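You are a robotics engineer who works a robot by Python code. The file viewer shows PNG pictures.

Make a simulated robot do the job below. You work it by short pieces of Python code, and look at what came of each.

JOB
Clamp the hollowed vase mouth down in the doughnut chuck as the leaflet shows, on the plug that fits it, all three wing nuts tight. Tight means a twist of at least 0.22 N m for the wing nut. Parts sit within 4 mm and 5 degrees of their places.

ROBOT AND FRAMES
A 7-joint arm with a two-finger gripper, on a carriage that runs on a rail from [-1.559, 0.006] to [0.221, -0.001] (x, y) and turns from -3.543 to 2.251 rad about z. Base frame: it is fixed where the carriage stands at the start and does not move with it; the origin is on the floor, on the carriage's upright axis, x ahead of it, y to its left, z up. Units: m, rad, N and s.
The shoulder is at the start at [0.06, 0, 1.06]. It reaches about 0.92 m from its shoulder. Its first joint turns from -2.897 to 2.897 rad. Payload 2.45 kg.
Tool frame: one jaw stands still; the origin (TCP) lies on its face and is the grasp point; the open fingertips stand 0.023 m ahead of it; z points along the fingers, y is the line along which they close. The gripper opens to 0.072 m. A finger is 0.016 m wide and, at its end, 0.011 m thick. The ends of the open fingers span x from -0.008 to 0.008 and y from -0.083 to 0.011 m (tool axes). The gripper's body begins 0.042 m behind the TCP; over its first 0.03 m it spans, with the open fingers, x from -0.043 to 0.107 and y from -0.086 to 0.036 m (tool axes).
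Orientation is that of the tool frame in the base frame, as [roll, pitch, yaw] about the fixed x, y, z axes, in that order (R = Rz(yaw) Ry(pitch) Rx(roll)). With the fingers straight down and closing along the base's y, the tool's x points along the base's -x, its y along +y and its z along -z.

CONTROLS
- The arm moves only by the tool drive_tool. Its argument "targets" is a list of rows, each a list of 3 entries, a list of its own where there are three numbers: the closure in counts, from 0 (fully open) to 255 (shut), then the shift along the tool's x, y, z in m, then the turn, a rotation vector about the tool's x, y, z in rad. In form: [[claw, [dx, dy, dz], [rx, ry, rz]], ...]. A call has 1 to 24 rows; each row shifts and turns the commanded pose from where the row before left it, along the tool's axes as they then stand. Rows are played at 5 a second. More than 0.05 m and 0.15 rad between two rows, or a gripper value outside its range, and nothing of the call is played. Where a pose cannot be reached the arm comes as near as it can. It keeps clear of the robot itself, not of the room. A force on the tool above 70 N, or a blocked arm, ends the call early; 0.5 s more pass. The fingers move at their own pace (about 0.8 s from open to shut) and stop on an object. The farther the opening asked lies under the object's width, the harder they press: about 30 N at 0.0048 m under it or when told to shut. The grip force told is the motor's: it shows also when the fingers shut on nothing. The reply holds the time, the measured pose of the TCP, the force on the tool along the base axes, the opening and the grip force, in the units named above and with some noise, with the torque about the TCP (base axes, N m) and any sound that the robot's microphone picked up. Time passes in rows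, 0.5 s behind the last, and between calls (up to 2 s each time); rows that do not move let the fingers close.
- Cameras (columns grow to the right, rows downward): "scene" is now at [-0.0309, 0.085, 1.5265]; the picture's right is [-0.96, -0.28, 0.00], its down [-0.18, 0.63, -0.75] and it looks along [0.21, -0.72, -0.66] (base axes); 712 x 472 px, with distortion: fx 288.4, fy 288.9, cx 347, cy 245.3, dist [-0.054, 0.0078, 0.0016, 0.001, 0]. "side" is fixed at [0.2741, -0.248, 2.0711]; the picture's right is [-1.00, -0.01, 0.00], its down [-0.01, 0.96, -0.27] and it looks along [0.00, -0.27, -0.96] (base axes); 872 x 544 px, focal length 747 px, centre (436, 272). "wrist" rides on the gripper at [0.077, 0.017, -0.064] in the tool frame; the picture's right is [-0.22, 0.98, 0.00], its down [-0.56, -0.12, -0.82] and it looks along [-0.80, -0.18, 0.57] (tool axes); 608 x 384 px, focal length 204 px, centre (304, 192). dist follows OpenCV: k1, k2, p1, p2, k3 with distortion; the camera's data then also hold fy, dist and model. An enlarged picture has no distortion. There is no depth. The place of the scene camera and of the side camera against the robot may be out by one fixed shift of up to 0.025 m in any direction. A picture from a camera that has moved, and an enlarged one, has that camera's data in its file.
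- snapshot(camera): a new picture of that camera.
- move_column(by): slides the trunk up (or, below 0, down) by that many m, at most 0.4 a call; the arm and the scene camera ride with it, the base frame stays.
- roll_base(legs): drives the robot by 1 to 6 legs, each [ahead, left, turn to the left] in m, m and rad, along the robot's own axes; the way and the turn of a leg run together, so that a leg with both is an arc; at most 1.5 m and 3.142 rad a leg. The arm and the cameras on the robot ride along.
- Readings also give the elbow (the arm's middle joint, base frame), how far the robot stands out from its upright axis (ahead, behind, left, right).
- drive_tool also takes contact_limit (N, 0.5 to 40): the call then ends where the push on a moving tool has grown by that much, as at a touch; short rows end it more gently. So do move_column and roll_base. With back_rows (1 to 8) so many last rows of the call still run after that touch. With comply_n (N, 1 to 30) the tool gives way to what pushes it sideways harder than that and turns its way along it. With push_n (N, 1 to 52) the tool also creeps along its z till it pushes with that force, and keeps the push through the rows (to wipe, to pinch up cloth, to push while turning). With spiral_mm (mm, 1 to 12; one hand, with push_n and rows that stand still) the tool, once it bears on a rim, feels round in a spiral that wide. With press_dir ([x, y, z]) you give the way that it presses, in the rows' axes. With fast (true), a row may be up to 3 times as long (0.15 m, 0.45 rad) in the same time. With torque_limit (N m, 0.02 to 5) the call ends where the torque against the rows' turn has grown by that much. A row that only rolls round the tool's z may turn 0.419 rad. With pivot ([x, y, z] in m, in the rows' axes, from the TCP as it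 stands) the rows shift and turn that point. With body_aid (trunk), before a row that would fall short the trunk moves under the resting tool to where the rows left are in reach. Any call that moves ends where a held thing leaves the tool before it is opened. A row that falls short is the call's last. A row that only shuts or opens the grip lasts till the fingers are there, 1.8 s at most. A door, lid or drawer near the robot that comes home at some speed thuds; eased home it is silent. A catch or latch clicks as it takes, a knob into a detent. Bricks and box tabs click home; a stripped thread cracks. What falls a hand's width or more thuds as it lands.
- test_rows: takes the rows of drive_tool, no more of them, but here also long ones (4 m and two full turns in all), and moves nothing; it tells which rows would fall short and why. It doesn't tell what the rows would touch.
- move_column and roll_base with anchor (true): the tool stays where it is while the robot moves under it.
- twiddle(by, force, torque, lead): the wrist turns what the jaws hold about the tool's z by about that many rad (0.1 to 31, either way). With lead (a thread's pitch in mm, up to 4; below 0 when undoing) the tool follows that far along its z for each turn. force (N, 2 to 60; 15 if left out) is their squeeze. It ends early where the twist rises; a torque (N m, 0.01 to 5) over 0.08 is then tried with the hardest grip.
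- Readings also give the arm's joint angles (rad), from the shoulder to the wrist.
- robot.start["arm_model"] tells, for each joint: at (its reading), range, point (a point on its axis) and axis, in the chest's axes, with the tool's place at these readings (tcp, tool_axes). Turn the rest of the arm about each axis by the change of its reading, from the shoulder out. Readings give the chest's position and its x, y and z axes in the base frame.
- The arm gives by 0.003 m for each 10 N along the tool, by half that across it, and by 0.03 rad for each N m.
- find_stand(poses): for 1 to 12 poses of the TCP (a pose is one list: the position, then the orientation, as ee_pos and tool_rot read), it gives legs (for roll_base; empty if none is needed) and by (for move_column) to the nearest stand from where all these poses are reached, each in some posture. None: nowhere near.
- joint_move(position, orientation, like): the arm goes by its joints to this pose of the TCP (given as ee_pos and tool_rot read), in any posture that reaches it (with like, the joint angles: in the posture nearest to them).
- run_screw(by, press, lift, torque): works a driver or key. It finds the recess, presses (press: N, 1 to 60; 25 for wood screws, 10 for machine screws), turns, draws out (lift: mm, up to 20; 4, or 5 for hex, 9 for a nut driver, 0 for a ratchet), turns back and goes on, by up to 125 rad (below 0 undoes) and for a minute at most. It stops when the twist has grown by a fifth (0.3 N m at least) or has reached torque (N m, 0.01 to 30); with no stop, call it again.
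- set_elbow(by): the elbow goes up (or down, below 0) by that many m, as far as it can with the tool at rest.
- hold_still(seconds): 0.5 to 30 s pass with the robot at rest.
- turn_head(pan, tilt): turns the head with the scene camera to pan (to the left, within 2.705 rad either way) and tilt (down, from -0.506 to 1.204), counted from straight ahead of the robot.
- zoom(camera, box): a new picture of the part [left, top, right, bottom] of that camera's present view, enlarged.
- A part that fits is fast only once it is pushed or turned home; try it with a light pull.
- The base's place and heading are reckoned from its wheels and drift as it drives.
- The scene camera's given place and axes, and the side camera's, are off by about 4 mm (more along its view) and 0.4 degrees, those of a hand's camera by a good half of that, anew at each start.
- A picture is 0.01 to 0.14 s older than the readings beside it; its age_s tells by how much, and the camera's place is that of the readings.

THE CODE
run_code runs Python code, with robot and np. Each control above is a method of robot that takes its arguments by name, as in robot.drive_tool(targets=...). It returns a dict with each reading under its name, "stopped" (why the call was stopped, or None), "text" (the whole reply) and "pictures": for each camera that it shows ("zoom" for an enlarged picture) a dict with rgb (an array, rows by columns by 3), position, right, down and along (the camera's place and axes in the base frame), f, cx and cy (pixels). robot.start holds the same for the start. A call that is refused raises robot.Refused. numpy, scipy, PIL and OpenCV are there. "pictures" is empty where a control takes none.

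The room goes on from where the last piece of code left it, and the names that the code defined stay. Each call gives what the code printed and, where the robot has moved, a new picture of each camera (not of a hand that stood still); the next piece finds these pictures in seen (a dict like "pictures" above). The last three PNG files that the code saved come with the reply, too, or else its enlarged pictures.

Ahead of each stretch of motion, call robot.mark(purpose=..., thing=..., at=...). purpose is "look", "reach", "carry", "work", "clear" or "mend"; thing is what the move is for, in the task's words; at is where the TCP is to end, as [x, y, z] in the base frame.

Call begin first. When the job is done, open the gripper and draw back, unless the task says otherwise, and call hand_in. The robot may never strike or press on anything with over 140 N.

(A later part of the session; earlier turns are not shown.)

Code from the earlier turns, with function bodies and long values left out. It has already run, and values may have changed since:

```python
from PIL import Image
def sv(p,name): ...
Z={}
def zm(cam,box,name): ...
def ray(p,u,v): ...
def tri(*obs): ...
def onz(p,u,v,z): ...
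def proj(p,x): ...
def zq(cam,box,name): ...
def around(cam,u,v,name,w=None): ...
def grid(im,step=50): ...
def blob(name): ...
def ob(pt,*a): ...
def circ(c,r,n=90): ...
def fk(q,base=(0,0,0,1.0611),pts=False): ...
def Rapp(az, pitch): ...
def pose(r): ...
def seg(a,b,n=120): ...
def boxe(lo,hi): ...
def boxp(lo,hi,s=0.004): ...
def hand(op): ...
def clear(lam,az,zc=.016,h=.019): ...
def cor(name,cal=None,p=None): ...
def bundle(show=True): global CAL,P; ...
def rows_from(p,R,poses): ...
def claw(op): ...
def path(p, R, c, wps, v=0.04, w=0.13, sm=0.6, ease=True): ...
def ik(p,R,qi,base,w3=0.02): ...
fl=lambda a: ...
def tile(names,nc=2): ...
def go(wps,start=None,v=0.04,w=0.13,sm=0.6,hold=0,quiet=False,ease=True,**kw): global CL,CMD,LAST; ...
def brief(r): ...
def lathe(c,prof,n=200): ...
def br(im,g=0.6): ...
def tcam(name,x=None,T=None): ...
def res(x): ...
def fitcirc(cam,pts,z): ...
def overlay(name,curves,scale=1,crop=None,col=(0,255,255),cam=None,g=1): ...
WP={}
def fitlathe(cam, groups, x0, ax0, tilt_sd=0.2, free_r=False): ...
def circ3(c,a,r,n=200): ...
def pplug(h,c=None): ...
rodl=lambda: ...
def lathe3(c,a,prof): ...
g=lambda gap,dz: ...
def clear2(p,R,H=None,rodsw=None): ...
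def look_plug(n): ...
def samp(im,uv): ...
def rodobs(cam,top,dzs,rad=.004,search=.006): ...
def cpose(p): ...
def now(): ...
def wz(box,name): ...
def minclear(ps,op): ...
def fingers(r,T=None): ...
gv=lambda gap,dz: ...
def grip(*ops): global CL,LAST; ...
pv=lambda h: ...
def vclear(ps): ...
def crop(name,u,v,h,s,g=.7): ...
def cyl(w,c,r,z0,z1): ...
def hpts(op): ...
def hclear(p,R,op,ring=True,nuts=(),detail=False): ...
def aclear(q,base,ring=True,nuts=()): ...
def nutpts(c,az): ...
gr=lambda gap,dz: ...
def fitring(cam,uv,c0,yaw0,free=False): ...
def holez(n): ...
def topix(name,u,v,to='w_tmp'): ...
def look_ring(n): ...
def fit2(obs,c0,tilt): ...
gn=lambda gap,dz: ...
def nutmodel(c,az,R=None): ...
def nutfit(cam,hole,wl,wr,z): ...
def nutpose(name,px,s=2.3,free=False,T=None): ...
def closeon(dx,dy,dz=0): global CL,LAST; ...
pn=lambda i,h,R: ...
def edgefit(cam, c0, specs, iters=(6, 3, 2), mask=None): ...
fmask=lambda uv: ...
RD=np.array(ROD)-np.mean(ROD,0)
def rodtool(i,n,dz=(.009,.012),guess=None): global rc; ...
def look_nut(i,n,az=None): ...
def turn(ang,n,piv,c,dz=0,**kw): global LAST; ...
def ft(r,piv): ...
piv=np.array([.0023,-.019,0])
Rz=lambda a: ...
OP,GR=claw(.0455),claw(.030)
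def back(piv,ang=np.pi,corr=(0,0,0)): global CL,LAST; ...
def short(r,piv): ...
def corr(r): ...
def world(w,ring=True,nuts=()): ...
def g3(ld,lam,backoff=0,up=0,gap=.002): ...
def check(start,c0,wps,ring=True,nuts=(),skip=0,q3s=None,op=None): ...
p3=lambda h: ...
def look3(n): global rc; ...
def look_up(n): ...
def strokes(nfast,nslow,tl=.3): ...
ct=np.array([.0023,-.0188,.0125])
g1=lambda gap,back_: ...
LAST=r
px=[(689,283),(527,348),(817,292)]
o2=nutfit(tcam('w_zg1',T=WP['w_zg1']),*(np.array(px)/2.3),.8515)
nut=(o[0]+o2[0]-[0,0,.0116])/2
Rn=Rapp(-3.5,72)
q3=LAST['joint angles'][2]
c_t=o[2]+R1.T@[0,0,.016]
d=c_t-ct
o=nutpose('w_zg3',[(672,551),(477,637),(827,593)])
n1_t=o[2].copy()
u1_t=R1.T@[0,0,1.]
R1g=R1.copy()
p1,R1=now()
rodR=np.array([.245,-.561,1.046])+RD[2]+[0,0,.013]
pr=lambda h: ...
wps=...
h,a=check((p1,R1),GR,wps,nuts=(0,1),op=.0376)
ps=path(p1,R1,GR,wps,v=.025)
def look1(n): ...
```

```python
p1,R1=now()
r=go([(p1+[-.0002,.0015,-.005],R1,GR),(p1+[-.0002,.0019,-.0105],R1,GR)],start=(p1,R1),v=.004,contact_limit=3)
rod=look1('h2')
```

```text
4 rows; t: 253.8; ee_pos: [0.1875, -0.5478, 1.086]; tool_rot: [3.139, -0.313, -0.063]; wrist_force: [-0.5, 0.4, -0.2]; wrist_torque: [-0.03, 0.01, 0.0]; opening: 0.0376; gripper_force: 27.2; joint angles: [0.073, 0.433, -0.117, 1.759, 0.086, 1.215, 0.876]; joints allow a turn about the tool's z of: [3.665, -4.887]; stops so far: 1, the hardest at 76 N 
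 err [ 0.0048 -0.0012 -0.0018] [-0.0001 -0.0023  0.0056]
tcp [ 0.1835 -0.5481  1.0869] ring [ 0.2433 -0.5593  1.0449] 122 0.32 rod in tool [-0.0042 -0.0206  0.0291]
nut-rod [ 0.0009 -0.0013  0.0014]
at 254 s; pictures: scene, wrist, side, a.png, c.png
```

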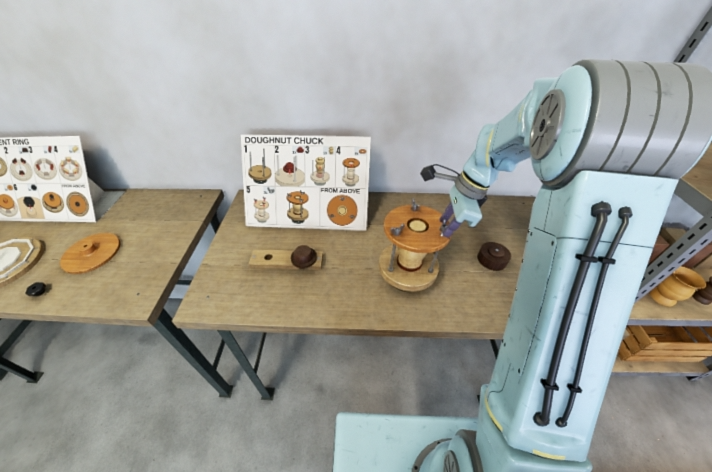

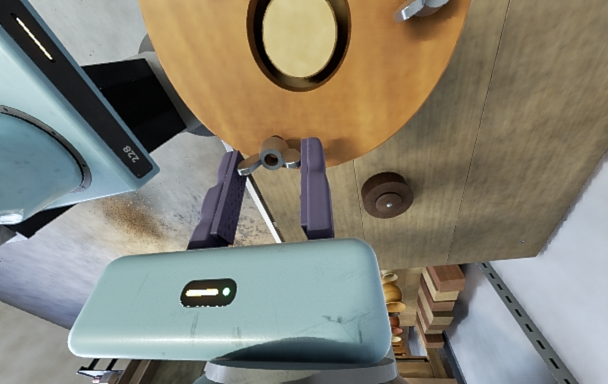

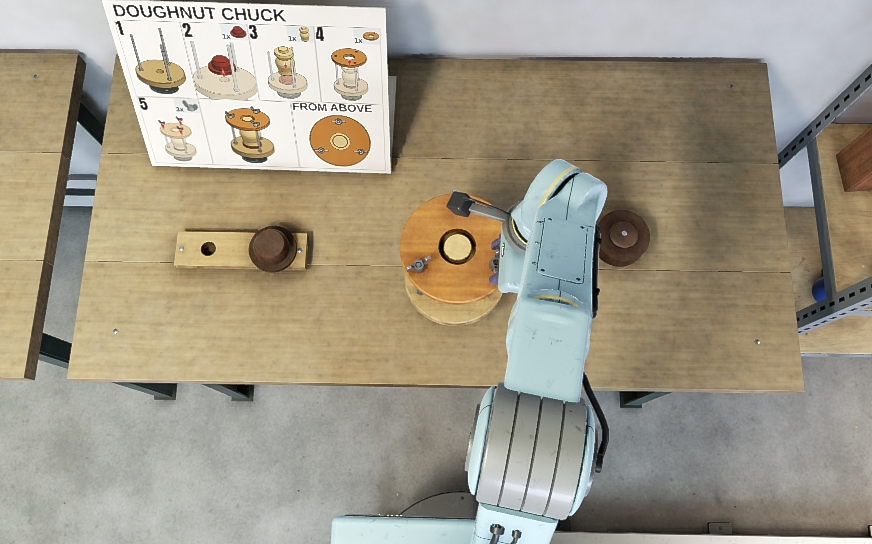

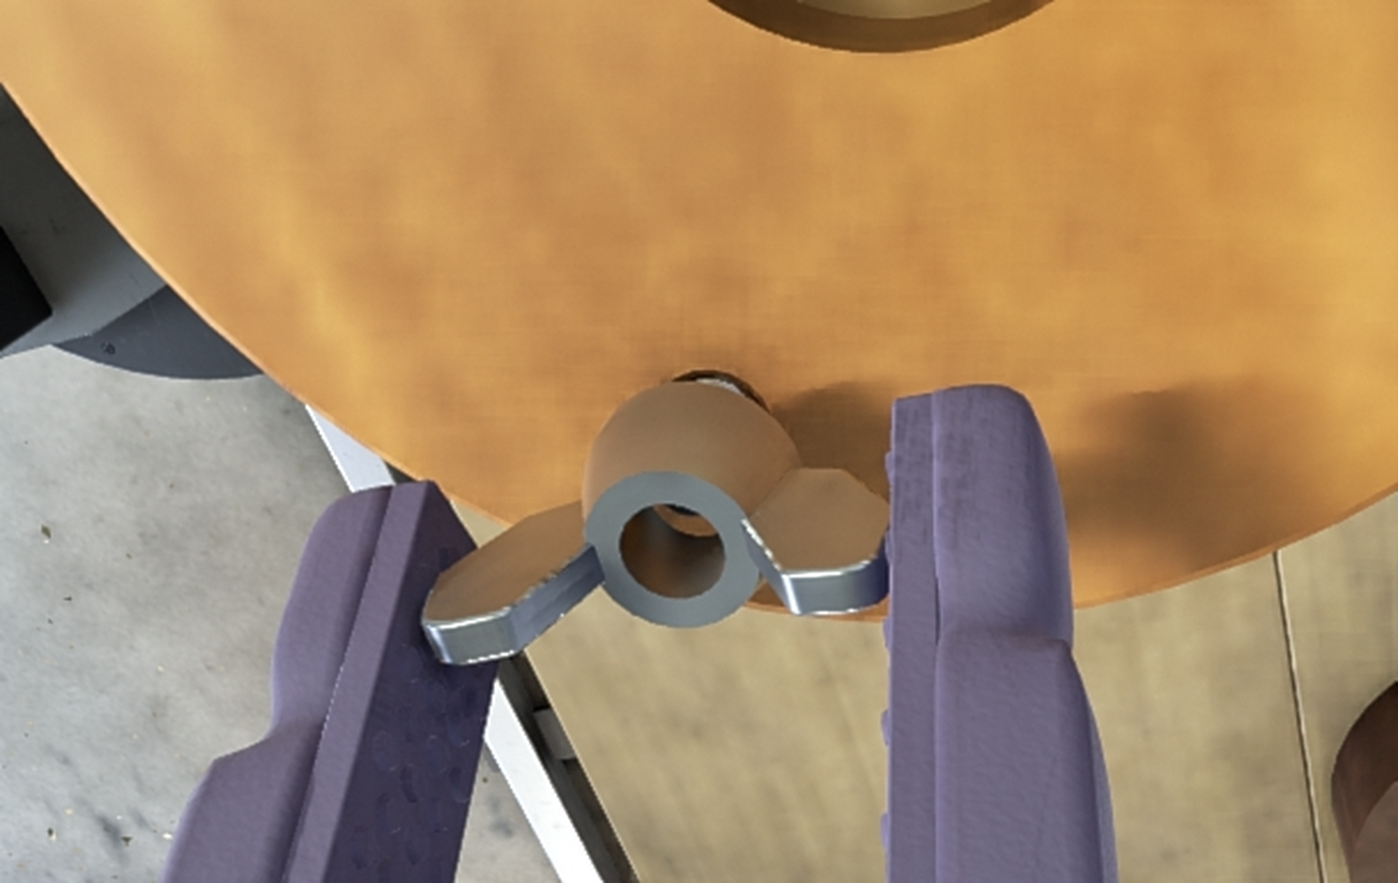

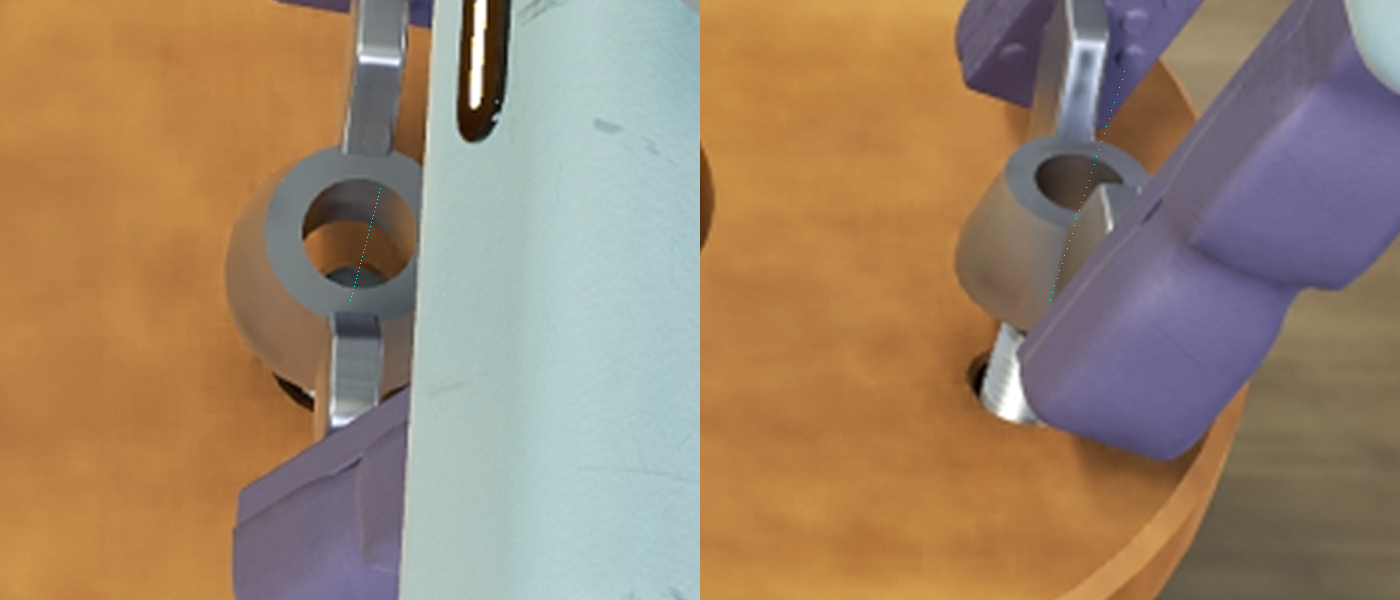

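```python
p1,R1=now();d=np.array([-.0004,.0015,0])
r=go([(p1+d+[0,0,-.0005],R1,GR),(p1+d+[0,0,-.003],R1,GR),(p1+d+[0,0,-.009],R1,GR)],start=(p1,R1),v=.0016,sm=.2,contact_limit=2.5)
rod=look1('h3')
```

```text
8 rows; t: 256.1; ee_pos: [0.1861, -0.545, 1.0785]; tool_rot: [3.137, -0.313, -0.063]; wrist_force: [-0.8, -1.5, -0.5]; wrist_torque: [-0.04, 0.0, 0.01]; opening: 0.0376; gripper_force: 26.9; joint angles: [0.075, 0.44, -0.117, 1.778, 0.103, 1.185, 0.871]; joints allow a turn about the tool's z of: [3.84, -4.887]; stops so far: 1, the hardest at 76 N; stopped in row 8: the force on the tool changed by as much as was asked; the commanded pose now lies on the row's line, as far along as the tool got 
 err [0.003  0.0016 0.0006] [-0.0028 -0.0018  0.0015]
tcp [ 0.1831 -0.5466  1.0776] ring [ 0.2433 -0.5594  1.0444] 117 0.35 rod in tool [-0.001  -0.019   0.0208]
nut-rod [ 0.0006  0.0003 -0.0074]
at 256 s; pictures: scene, wrist, side, a.png, c.png
```

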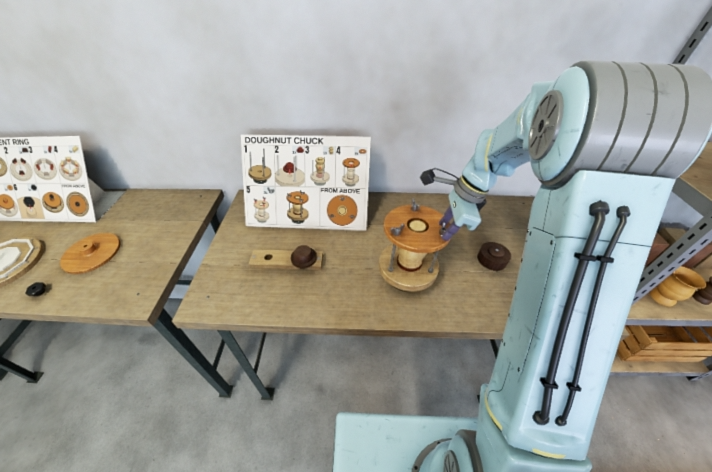

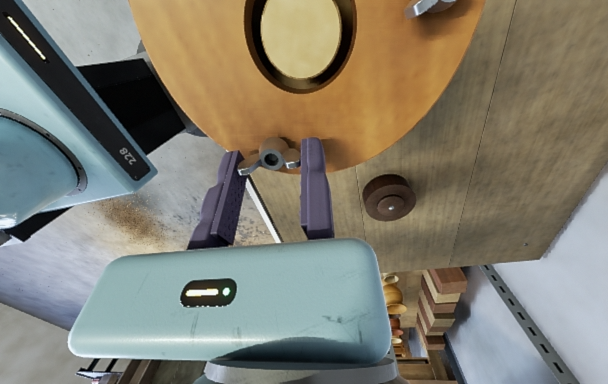

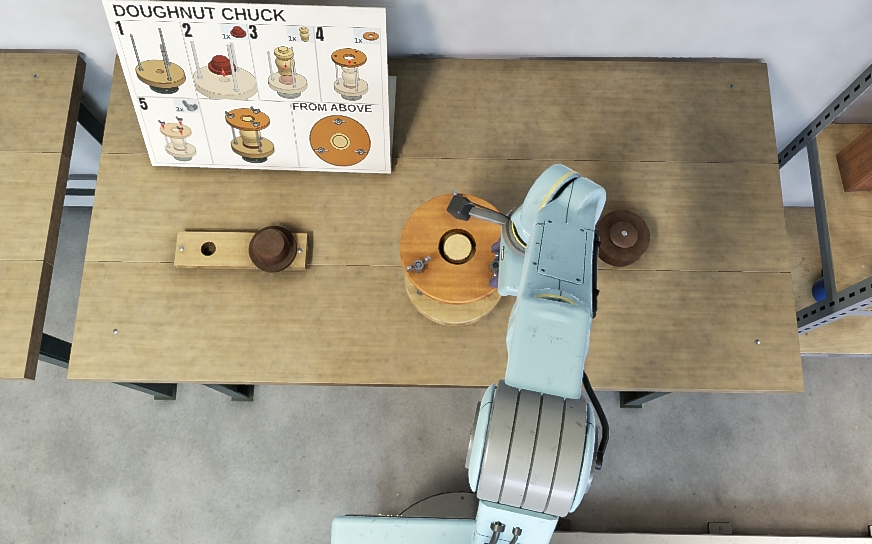

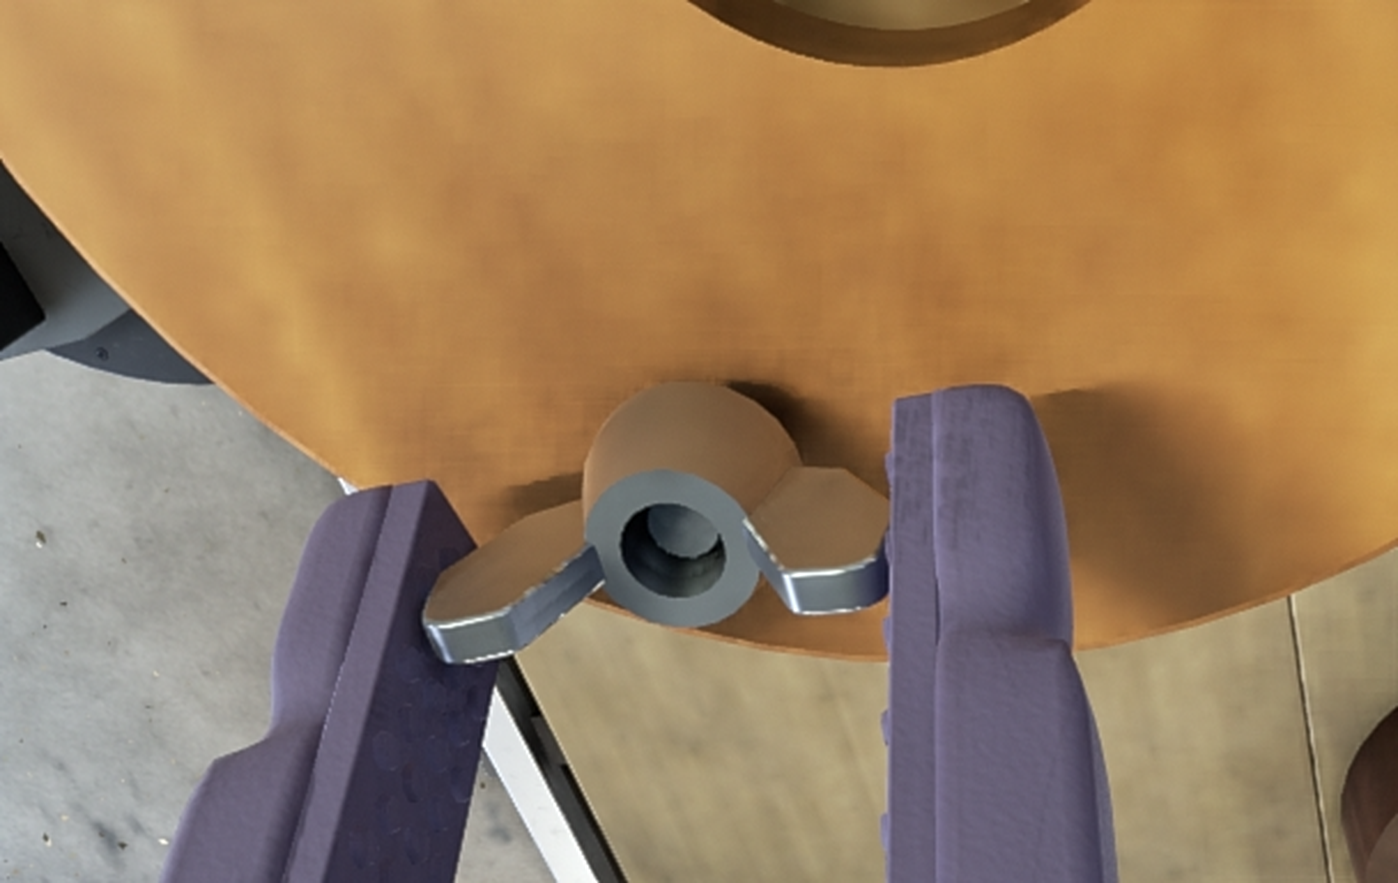

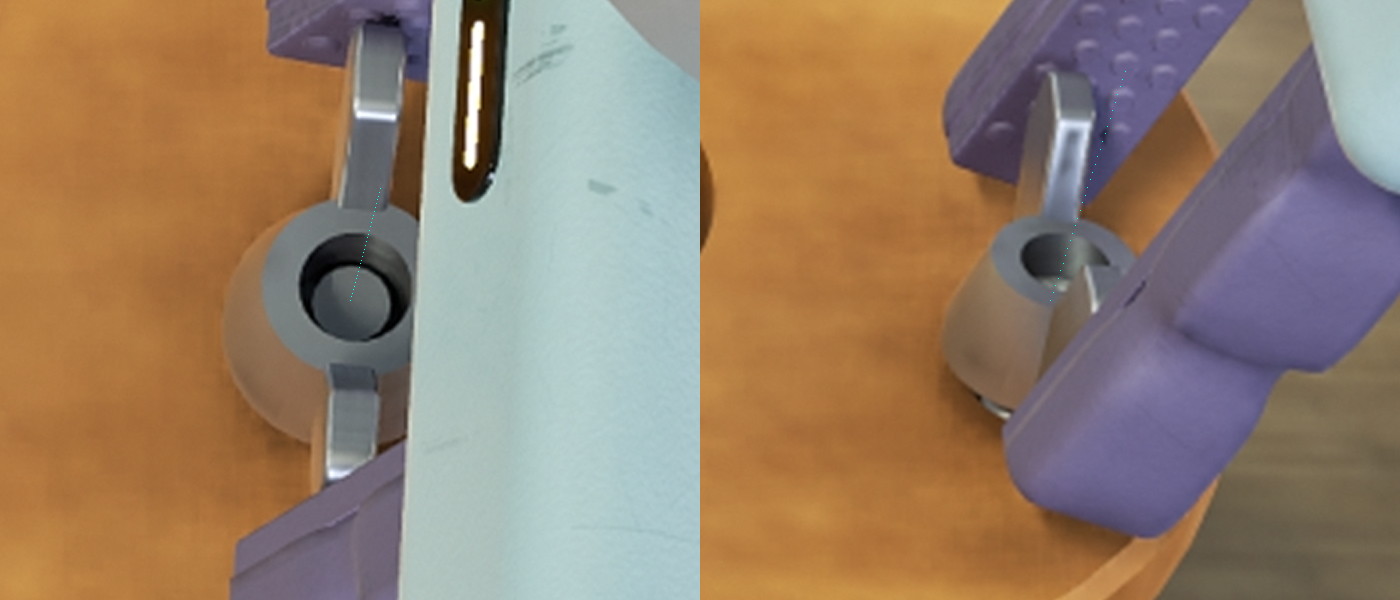

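```python
p1,R1=now();Cn=p1+R1@ct
def at(az,pitch,g):
    R=Rapp(az,pitch);return (Cn-R@(ct-[0,g,0]),R,OP)
ps=[(p1,R1,OP),at(0,76,.0035)]+[at(a,pt,.004) for a,pt in zip(np.linspace(17,168,8),(84,89,90,90,90,90,90,90))]+[at(174.5,90,.002)]
print([hclear(p,R,.0455,True,(0,1)) for p,R,c in ps])
rows=rows_from(p1,R1,ps);rows[0]=[OP,[0,0,0],[0,0,0]]
assert 'every row' in robot.test_rows(targets=rows)['text']
robot.mark(purpose='work',thing='wing nut on the right rod',at=fl(ps[-1][0]-[0,0,.005]))
r=robot.drive_tool(targets=rows,fast=True);LAST=r;CL=OP;print(brief(r))
cz=look_up('h4');rod=rodtool(2,'h4',guess=np.array([.248,-.559,1.046]))
```

```text
[9.7, 10.1, 11.3, 12.1, 12.3, 12.3, 12.3, 12.3, 12.3, 12.3, 12.3]
t: 258.9; ee_pos: [0.1991, -0.5068, 1.0808]; tool_rot: [-3.14, -0.003, 3.05]; wrist_force: [0.7, -0.3, -0.9]; wrist_torque: [0.0, 0.0, -0.01]; opening: 0.0456; gripper_force: 0.0; joint angles: [0.37, 0.361, 0.44, 1.908, -0.482, 1.068, -1.618]; joints allow a turn about the tool's z of: [6.283, -1.745]; stops so far: 1, the hardest at 76 N
tcp [ 0.1998 -0.5065  1.0813] ring [ 0.2506 -0.5604  1.0452] 39 0.25 rod in tool [ 0.0006 -0.0227  0.0231]
at 259 s; pictures: scene, wrist, side, a.png
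```

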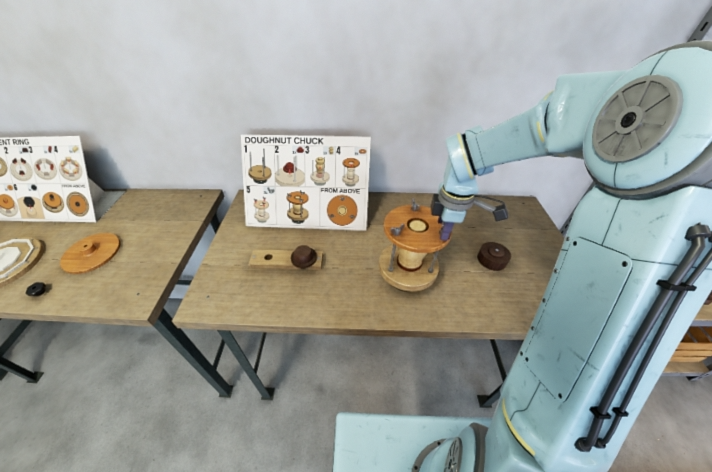

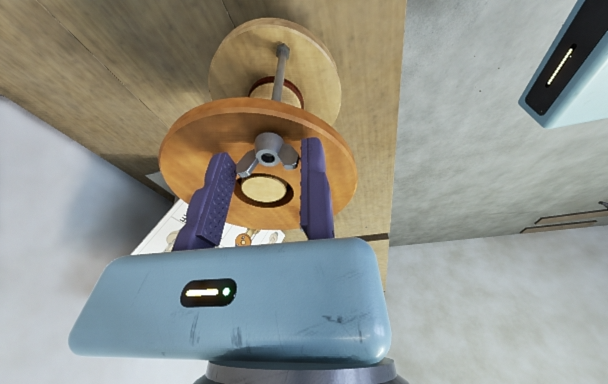

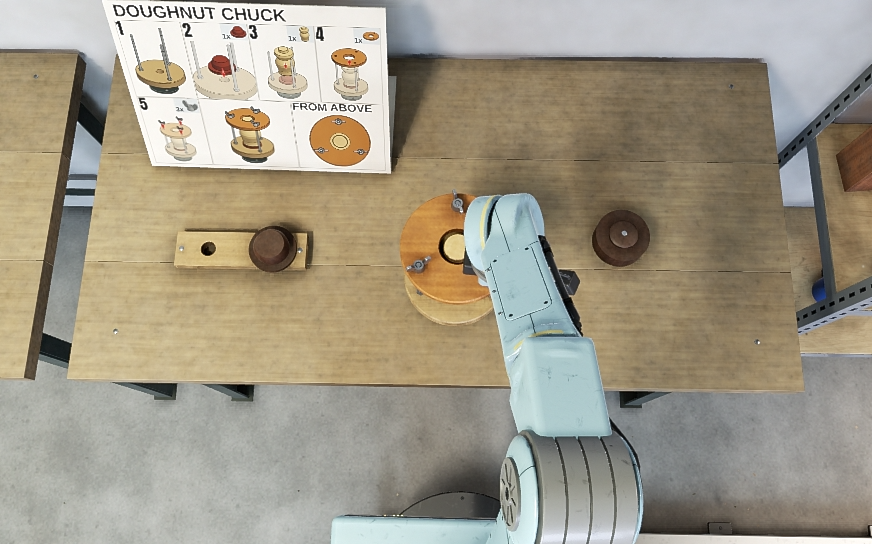

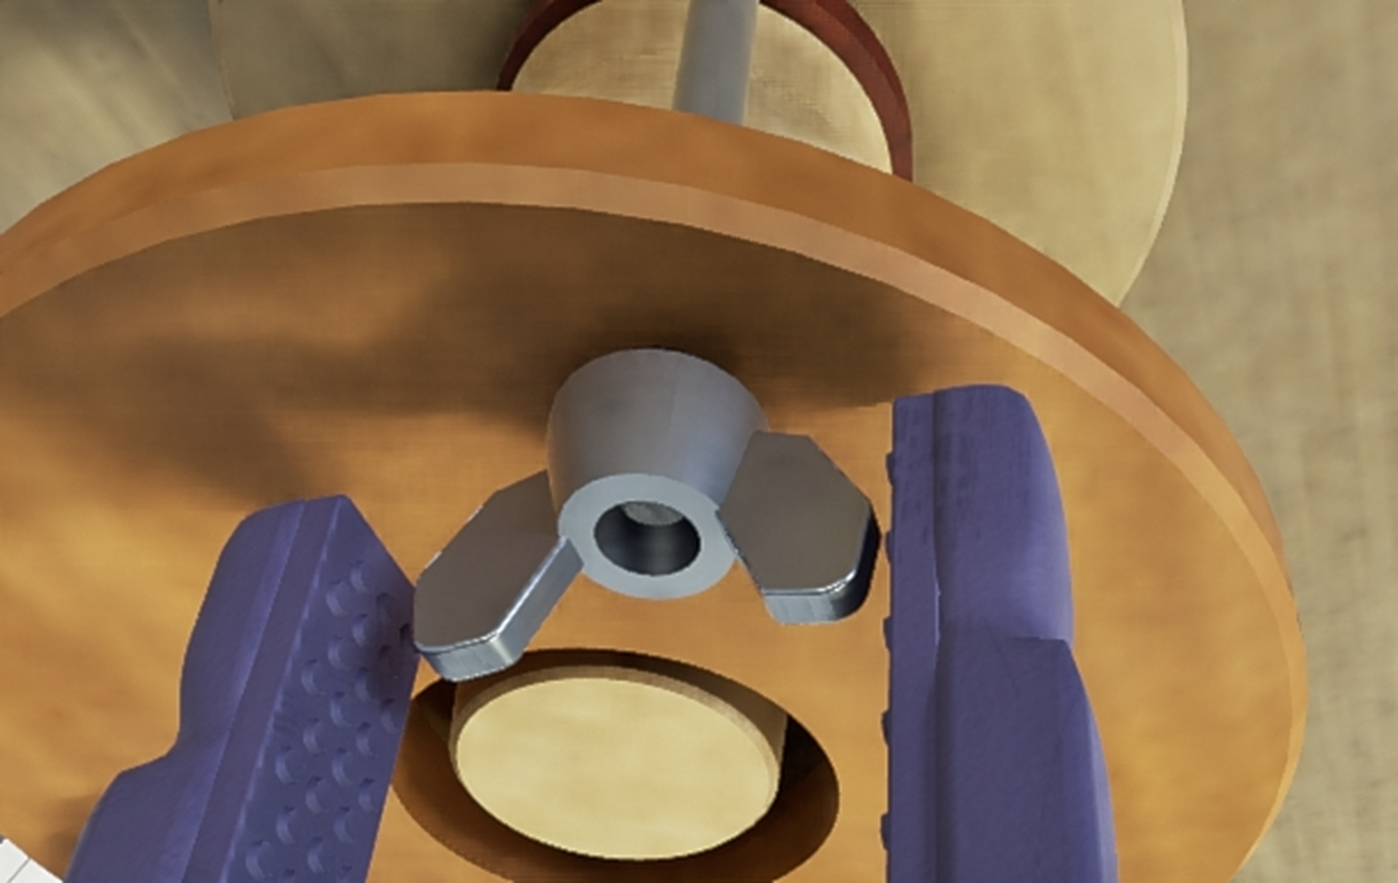

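```python
o=nutpose('w_zh4',[(647,538),(467,659),(805,606)]);print(o)
r=closeon(-.0003,-.0017,.0003);print(short(r,piv))
assert .036<r['opening']<.039
r=turn(np.pi,21,piv,GR,dz=.0008,torque_limit=.28);print(short(r,piv))
if not r['stopped']: r=strokes(5,0)
cz=look_up('h5');rod=rodtool(2,'h5',guess=np.array([.245,-.561,1.046]))
zq('scene',[378,195,458,255],'c_lv6')
Image.fromarray(np.hstack([Z['c_lv1']['rgb'],Z['c_lv6']['rgb']])).save('b.png')
```

```text
(array([ 0.196 , -0.5276,  1.0519]), 85.30595718725195, array([ 0.0018, -0.0214,  0.0294]), array([-0.4478,  0.7803,  0.0123, -0.3007,  0.4055, -0.4395]))
t: 260.5; ee_pos: [0.1982, -0.5092, 1.0802]; tool_rot: [-3.14, -0.003, 3.049]; wrist_force: [0.8, -2.6, -0.3]; mean force: [-0.03, -1.45, 0.15]; wrist_torque: [-0.03, -0.02, 0.0]; opening: 0.0377; gripper_force: 27.2; joint angles: [0.37, 0.367, 0.438, 1.902, -0.483, 1.07, -1.618]; joints allow a turn about the tool's z of: [6.283, -1.745]; stops so far: 1, the hardest at 76 N
t 260.5 pos [0.1982, -0.5092, 1.0802] yaw 3.049 op 0.0377 gf 27 F [-1.  -2.5  0.3] twist 0.026 
t 265.1 pos [0.191, -0.5471, 1.0804] yaw -0.096 op 0.0377 gf 27 F [ 0.6 -1.1  0.3] twist -0.029 
back t 267.8 pos [0.1991, -0.51, 1.0796] yaw 3.050 op 0.0377 gf 24 F [ 1.4 -4.6 -0.3] twist -0.026 
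turn t 270.8 pos [0.19, -0.5459, 1.0796] yaw -0.092 op 0.0377 gf 24 F [ 0.   2.6 -2.1] twist -0.067  q3 -0.248
back t 273.7 pos [0.2001, -0.5102, 1.0778] yaw 3.049 op 0.0377 gf 24 F [ 0.5 -3.1  0.9] twist 0.037 
turn t 277.3 pos [0.1903, -0.5463, 1.0782] yaw -0.088 op 0.0377 gf 30 F [-2.4  0.3  0.4] twist -0.026  q3 -0.244
back t 280.5 pos [0.1996, -0.5095, 1.0781] yaw 3.052 op 0.0377 gf 24 F [-0.4 -3.5 -0.6] twist -0.014 
turn t 284.4 pos [0.1909, -0.5451, 1.0771] yaw -0.089 op 0.0377 gf 24 F [-1.   2.2  0. ] twist -0.016  q3 -0.246
back t 287.1 pos [0.1996, -0.5087, 1.0762] yaw 3.050 op 0.0377 gf 24 F [ 0.1 -5.5 -1.4] twist 0.011 
turn t 290.5 pos [0.1907, -0.5467, 1.0759] yaw -0.092 op 0.0377 gf 29 F [ 0.2  1.2 -0.7] twist -0.047  q3 -0.253
back t 293.2 pos [0.1997, -0.5086, 1.0752] yaw 3.059 op 0.0372 gf 24 F [ 0.  -5.5 -0.6] twist -0.038 
turn t 295.8 pos [0.1905, -0.5468, 1.074] yaw -0.087 op 0.0372 gf 29 F [-4.   1.1 -2.9] twist -0.026  q3 -0.246
tcp [ 0.1872 -0.5449  1.0751] ring [ 0.2434 -0.5579  1.0455] 109 0.31 rod in tool [ 0.0012 -0.0186  0.0166]
at 296 s; pictures: scene, wrist, side, a.png, b.png
```

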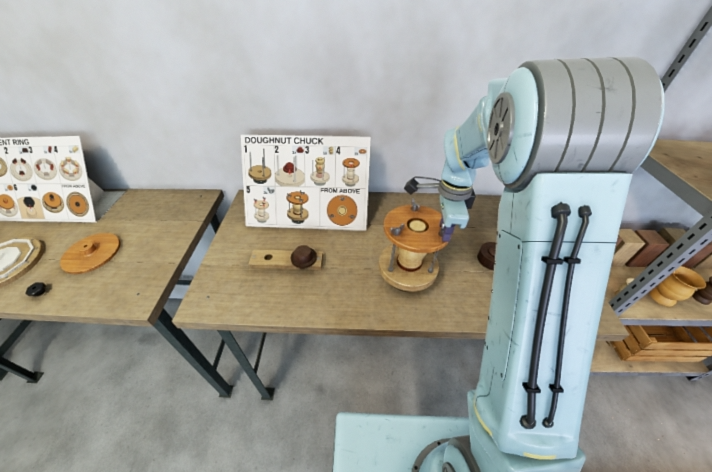

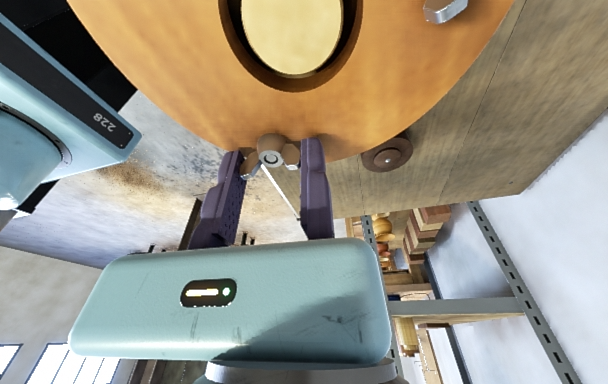

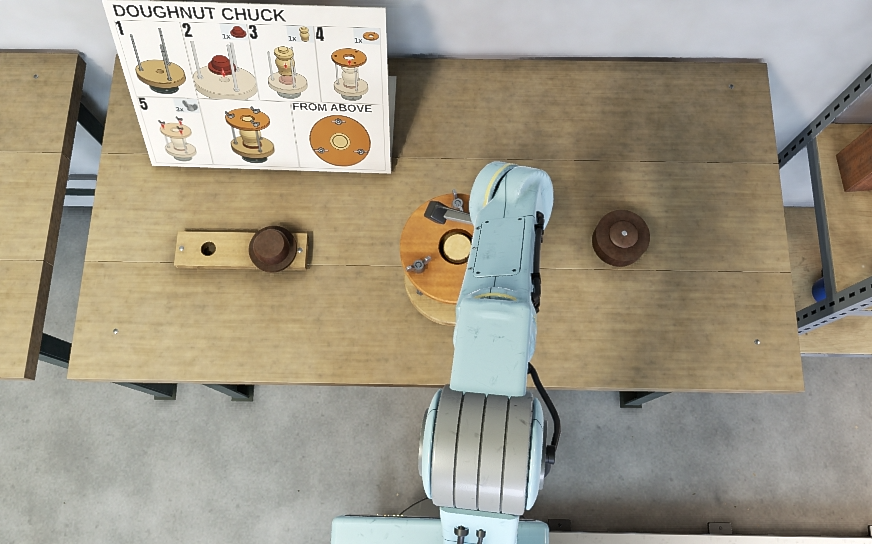

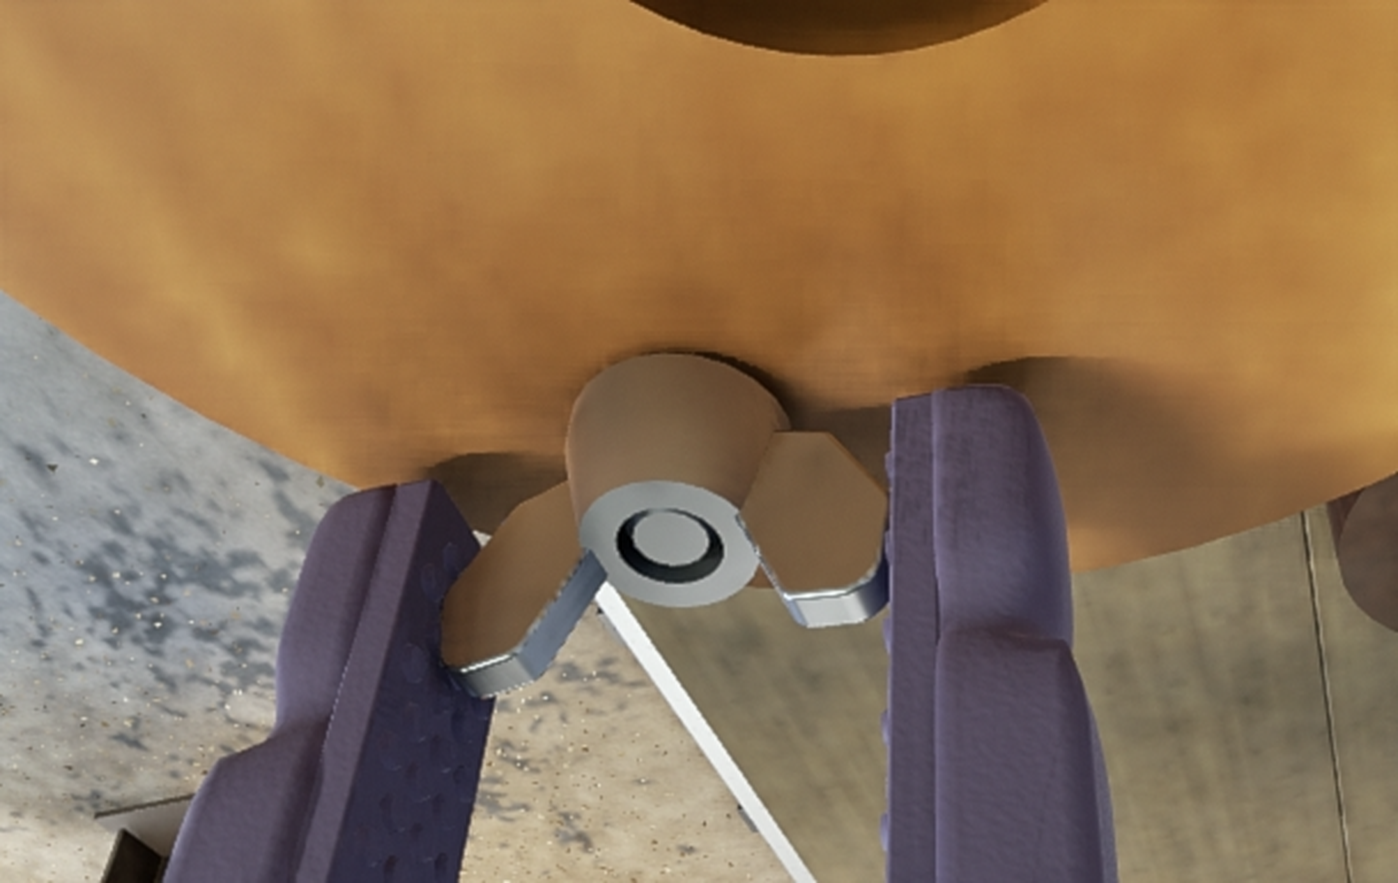

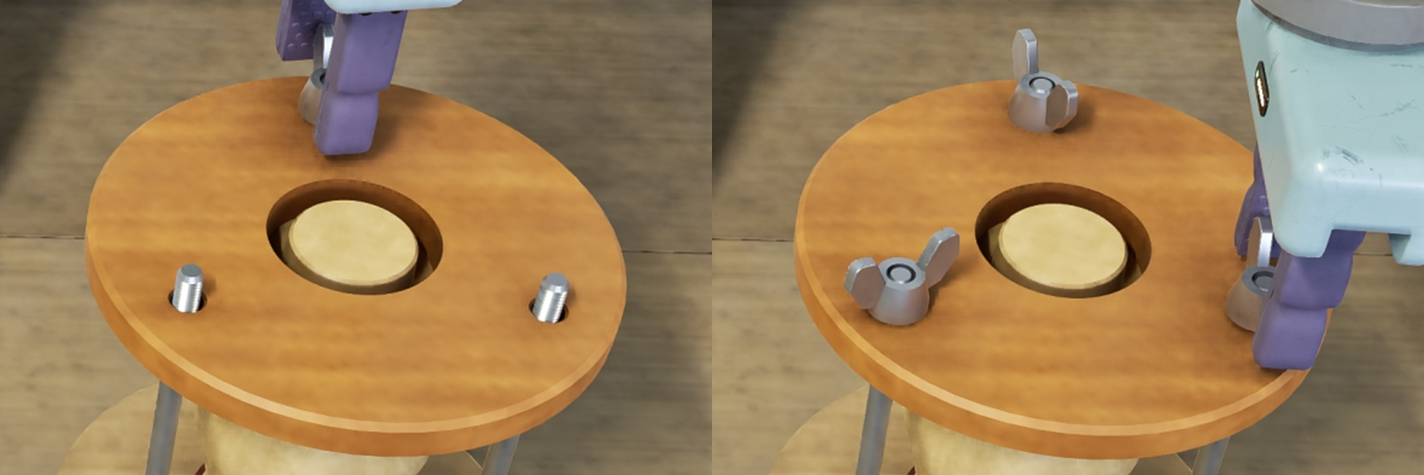

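```python
r=back(piv,ang=np.pi+.08,corr=corr(LAST)+[0,.0003,0]);print('back',short(r,piv))
assert not r['stopped'] and .036<r['opening']<.039
r=turn(np.pi,21,piv,GR,dz=.000625,torque_limit=.28);print(short(r,piv))
cz=look_up('h6');rod=rodtool(2,'h6',guess=np.array([.245,-.561,1.046]))
zq('scene',[378,195,458,255],'c_lv7')
Image.fromarray(np.hstack([Z['c_lv6']['rgb'],Z['c_lv7']['rgb']])).save('b.png')
```

```text
back t 299.3 pos [0.1983, -0.5108, 1.0741] yaw 3.133 op 0.0376 gf 29 F [-0.2 -0.5 -0.5] twist -0.005 
t 304.3 pos [0.1923, -0.5467, 1.0746] yaw -0.013 op 0.0376 gf 30 F [-2.6  2.3  0.4] twist -0.047 
tcp [ 0.1881 -0.5468  1.0756] ring [ 0.2431 -0.5593  1.0465] 113 0.29 rod in tool [ 0.0014 -0.019   0.0161]
at 304 s; pictures: scene, wrist, side, a.png, b.png
```

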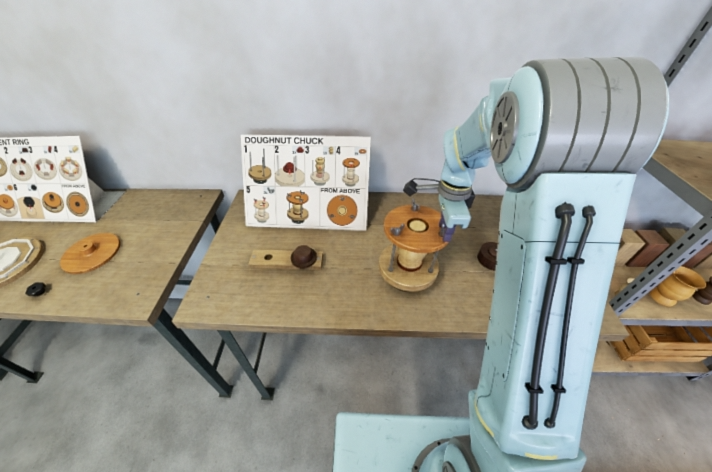

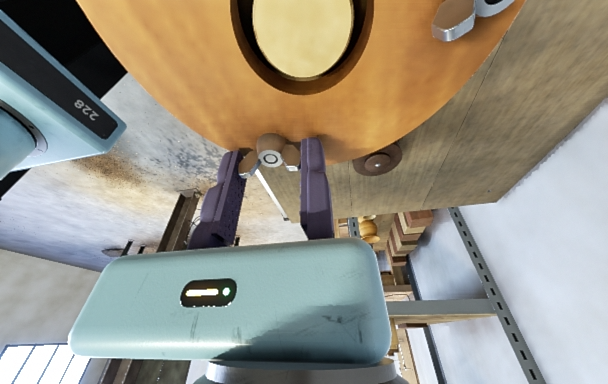

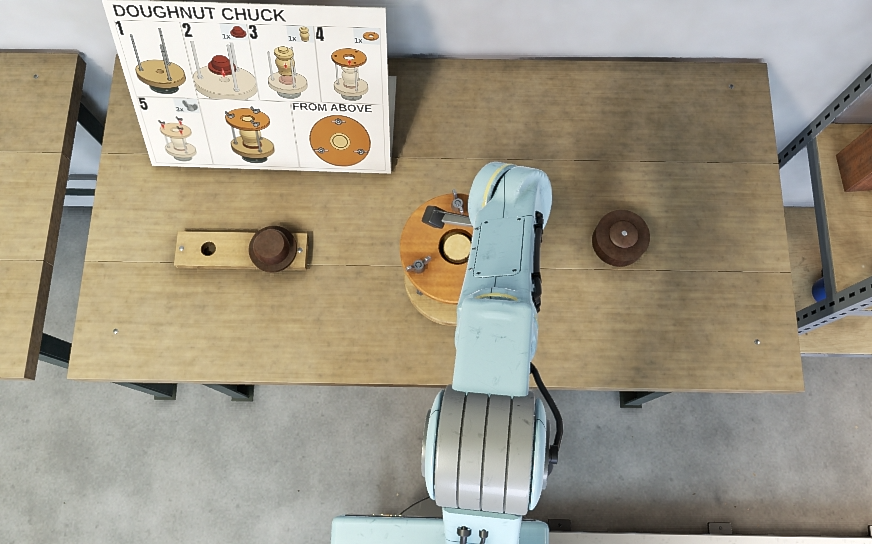

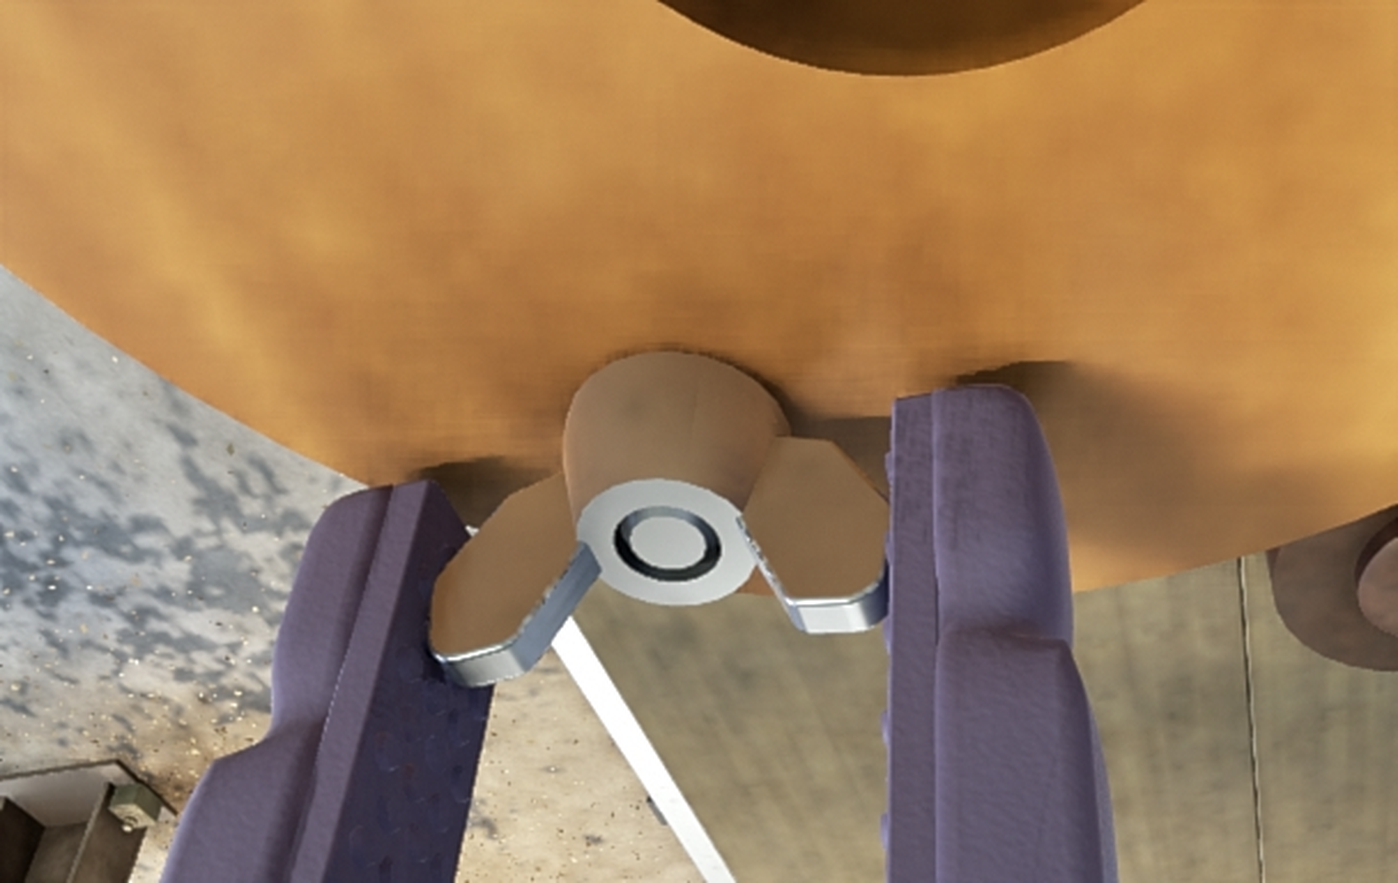

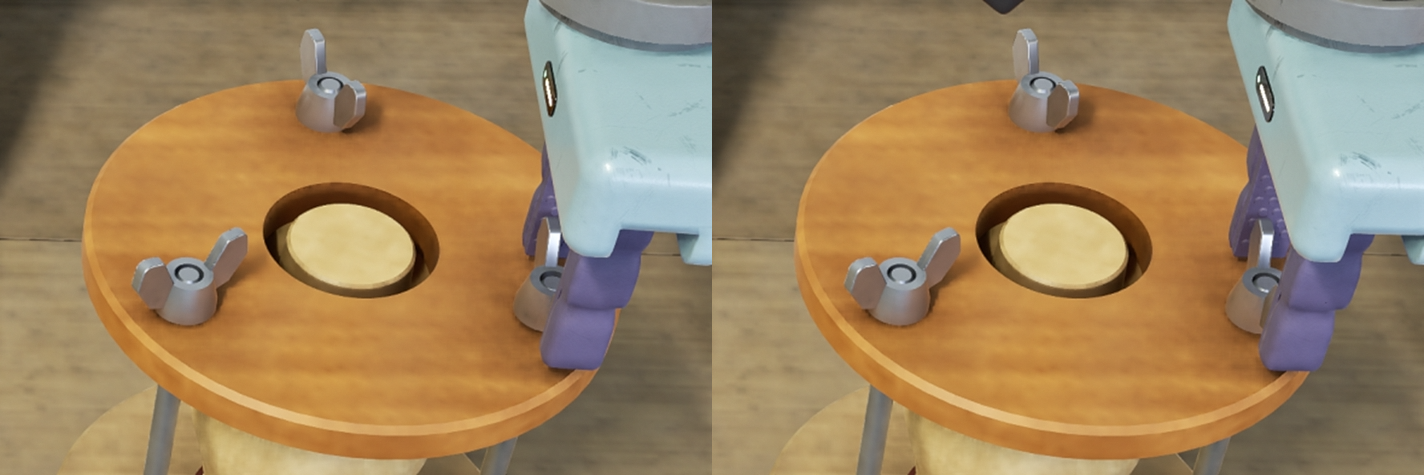

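```python
r=back(piv,ang=np.pi,corr=corr(LAST));print('back',short(r,piv))
assert not r['stopped'] and .036<r['opening']<.039
for k in range(2):
    r=turn(np.pi/2,20,piv,GR,dz=.0002,torque_limit=.25);print(short(r,piv))
    if r['stopped'] or ft(r,piv)[3]<-.13:break
cz=look_up('h7')
zq('scene',[378,195,458,255],'c_lv8')
Image.fromarray(np.hstack([Z['c_lv7']['rgb'],Z['c_lv8']['rgb']])).save('b.png')
```

```text
back t 307.2 pos [0.1972, -0.5093, 1.073] yaw 3.134 op 0.0376 gf 25 F [-0.3  0.4  0. ] twist -0.056 
t 311.6 pos [0.2143, -0.5316, 1.0732] yaw 1.566 op 0.0376 gf 24 F [-3.  -1.1 -0.1] twist -0.041 
t 316.4 pos [0.1926, -0.5466, 1.0742] yaw -0.007 op 0.0376 gf 25 F [-0.  -1.8  0.3] twist -0.066
at 316 s; pictures: scene, wrist, side, a.png, b.png
```

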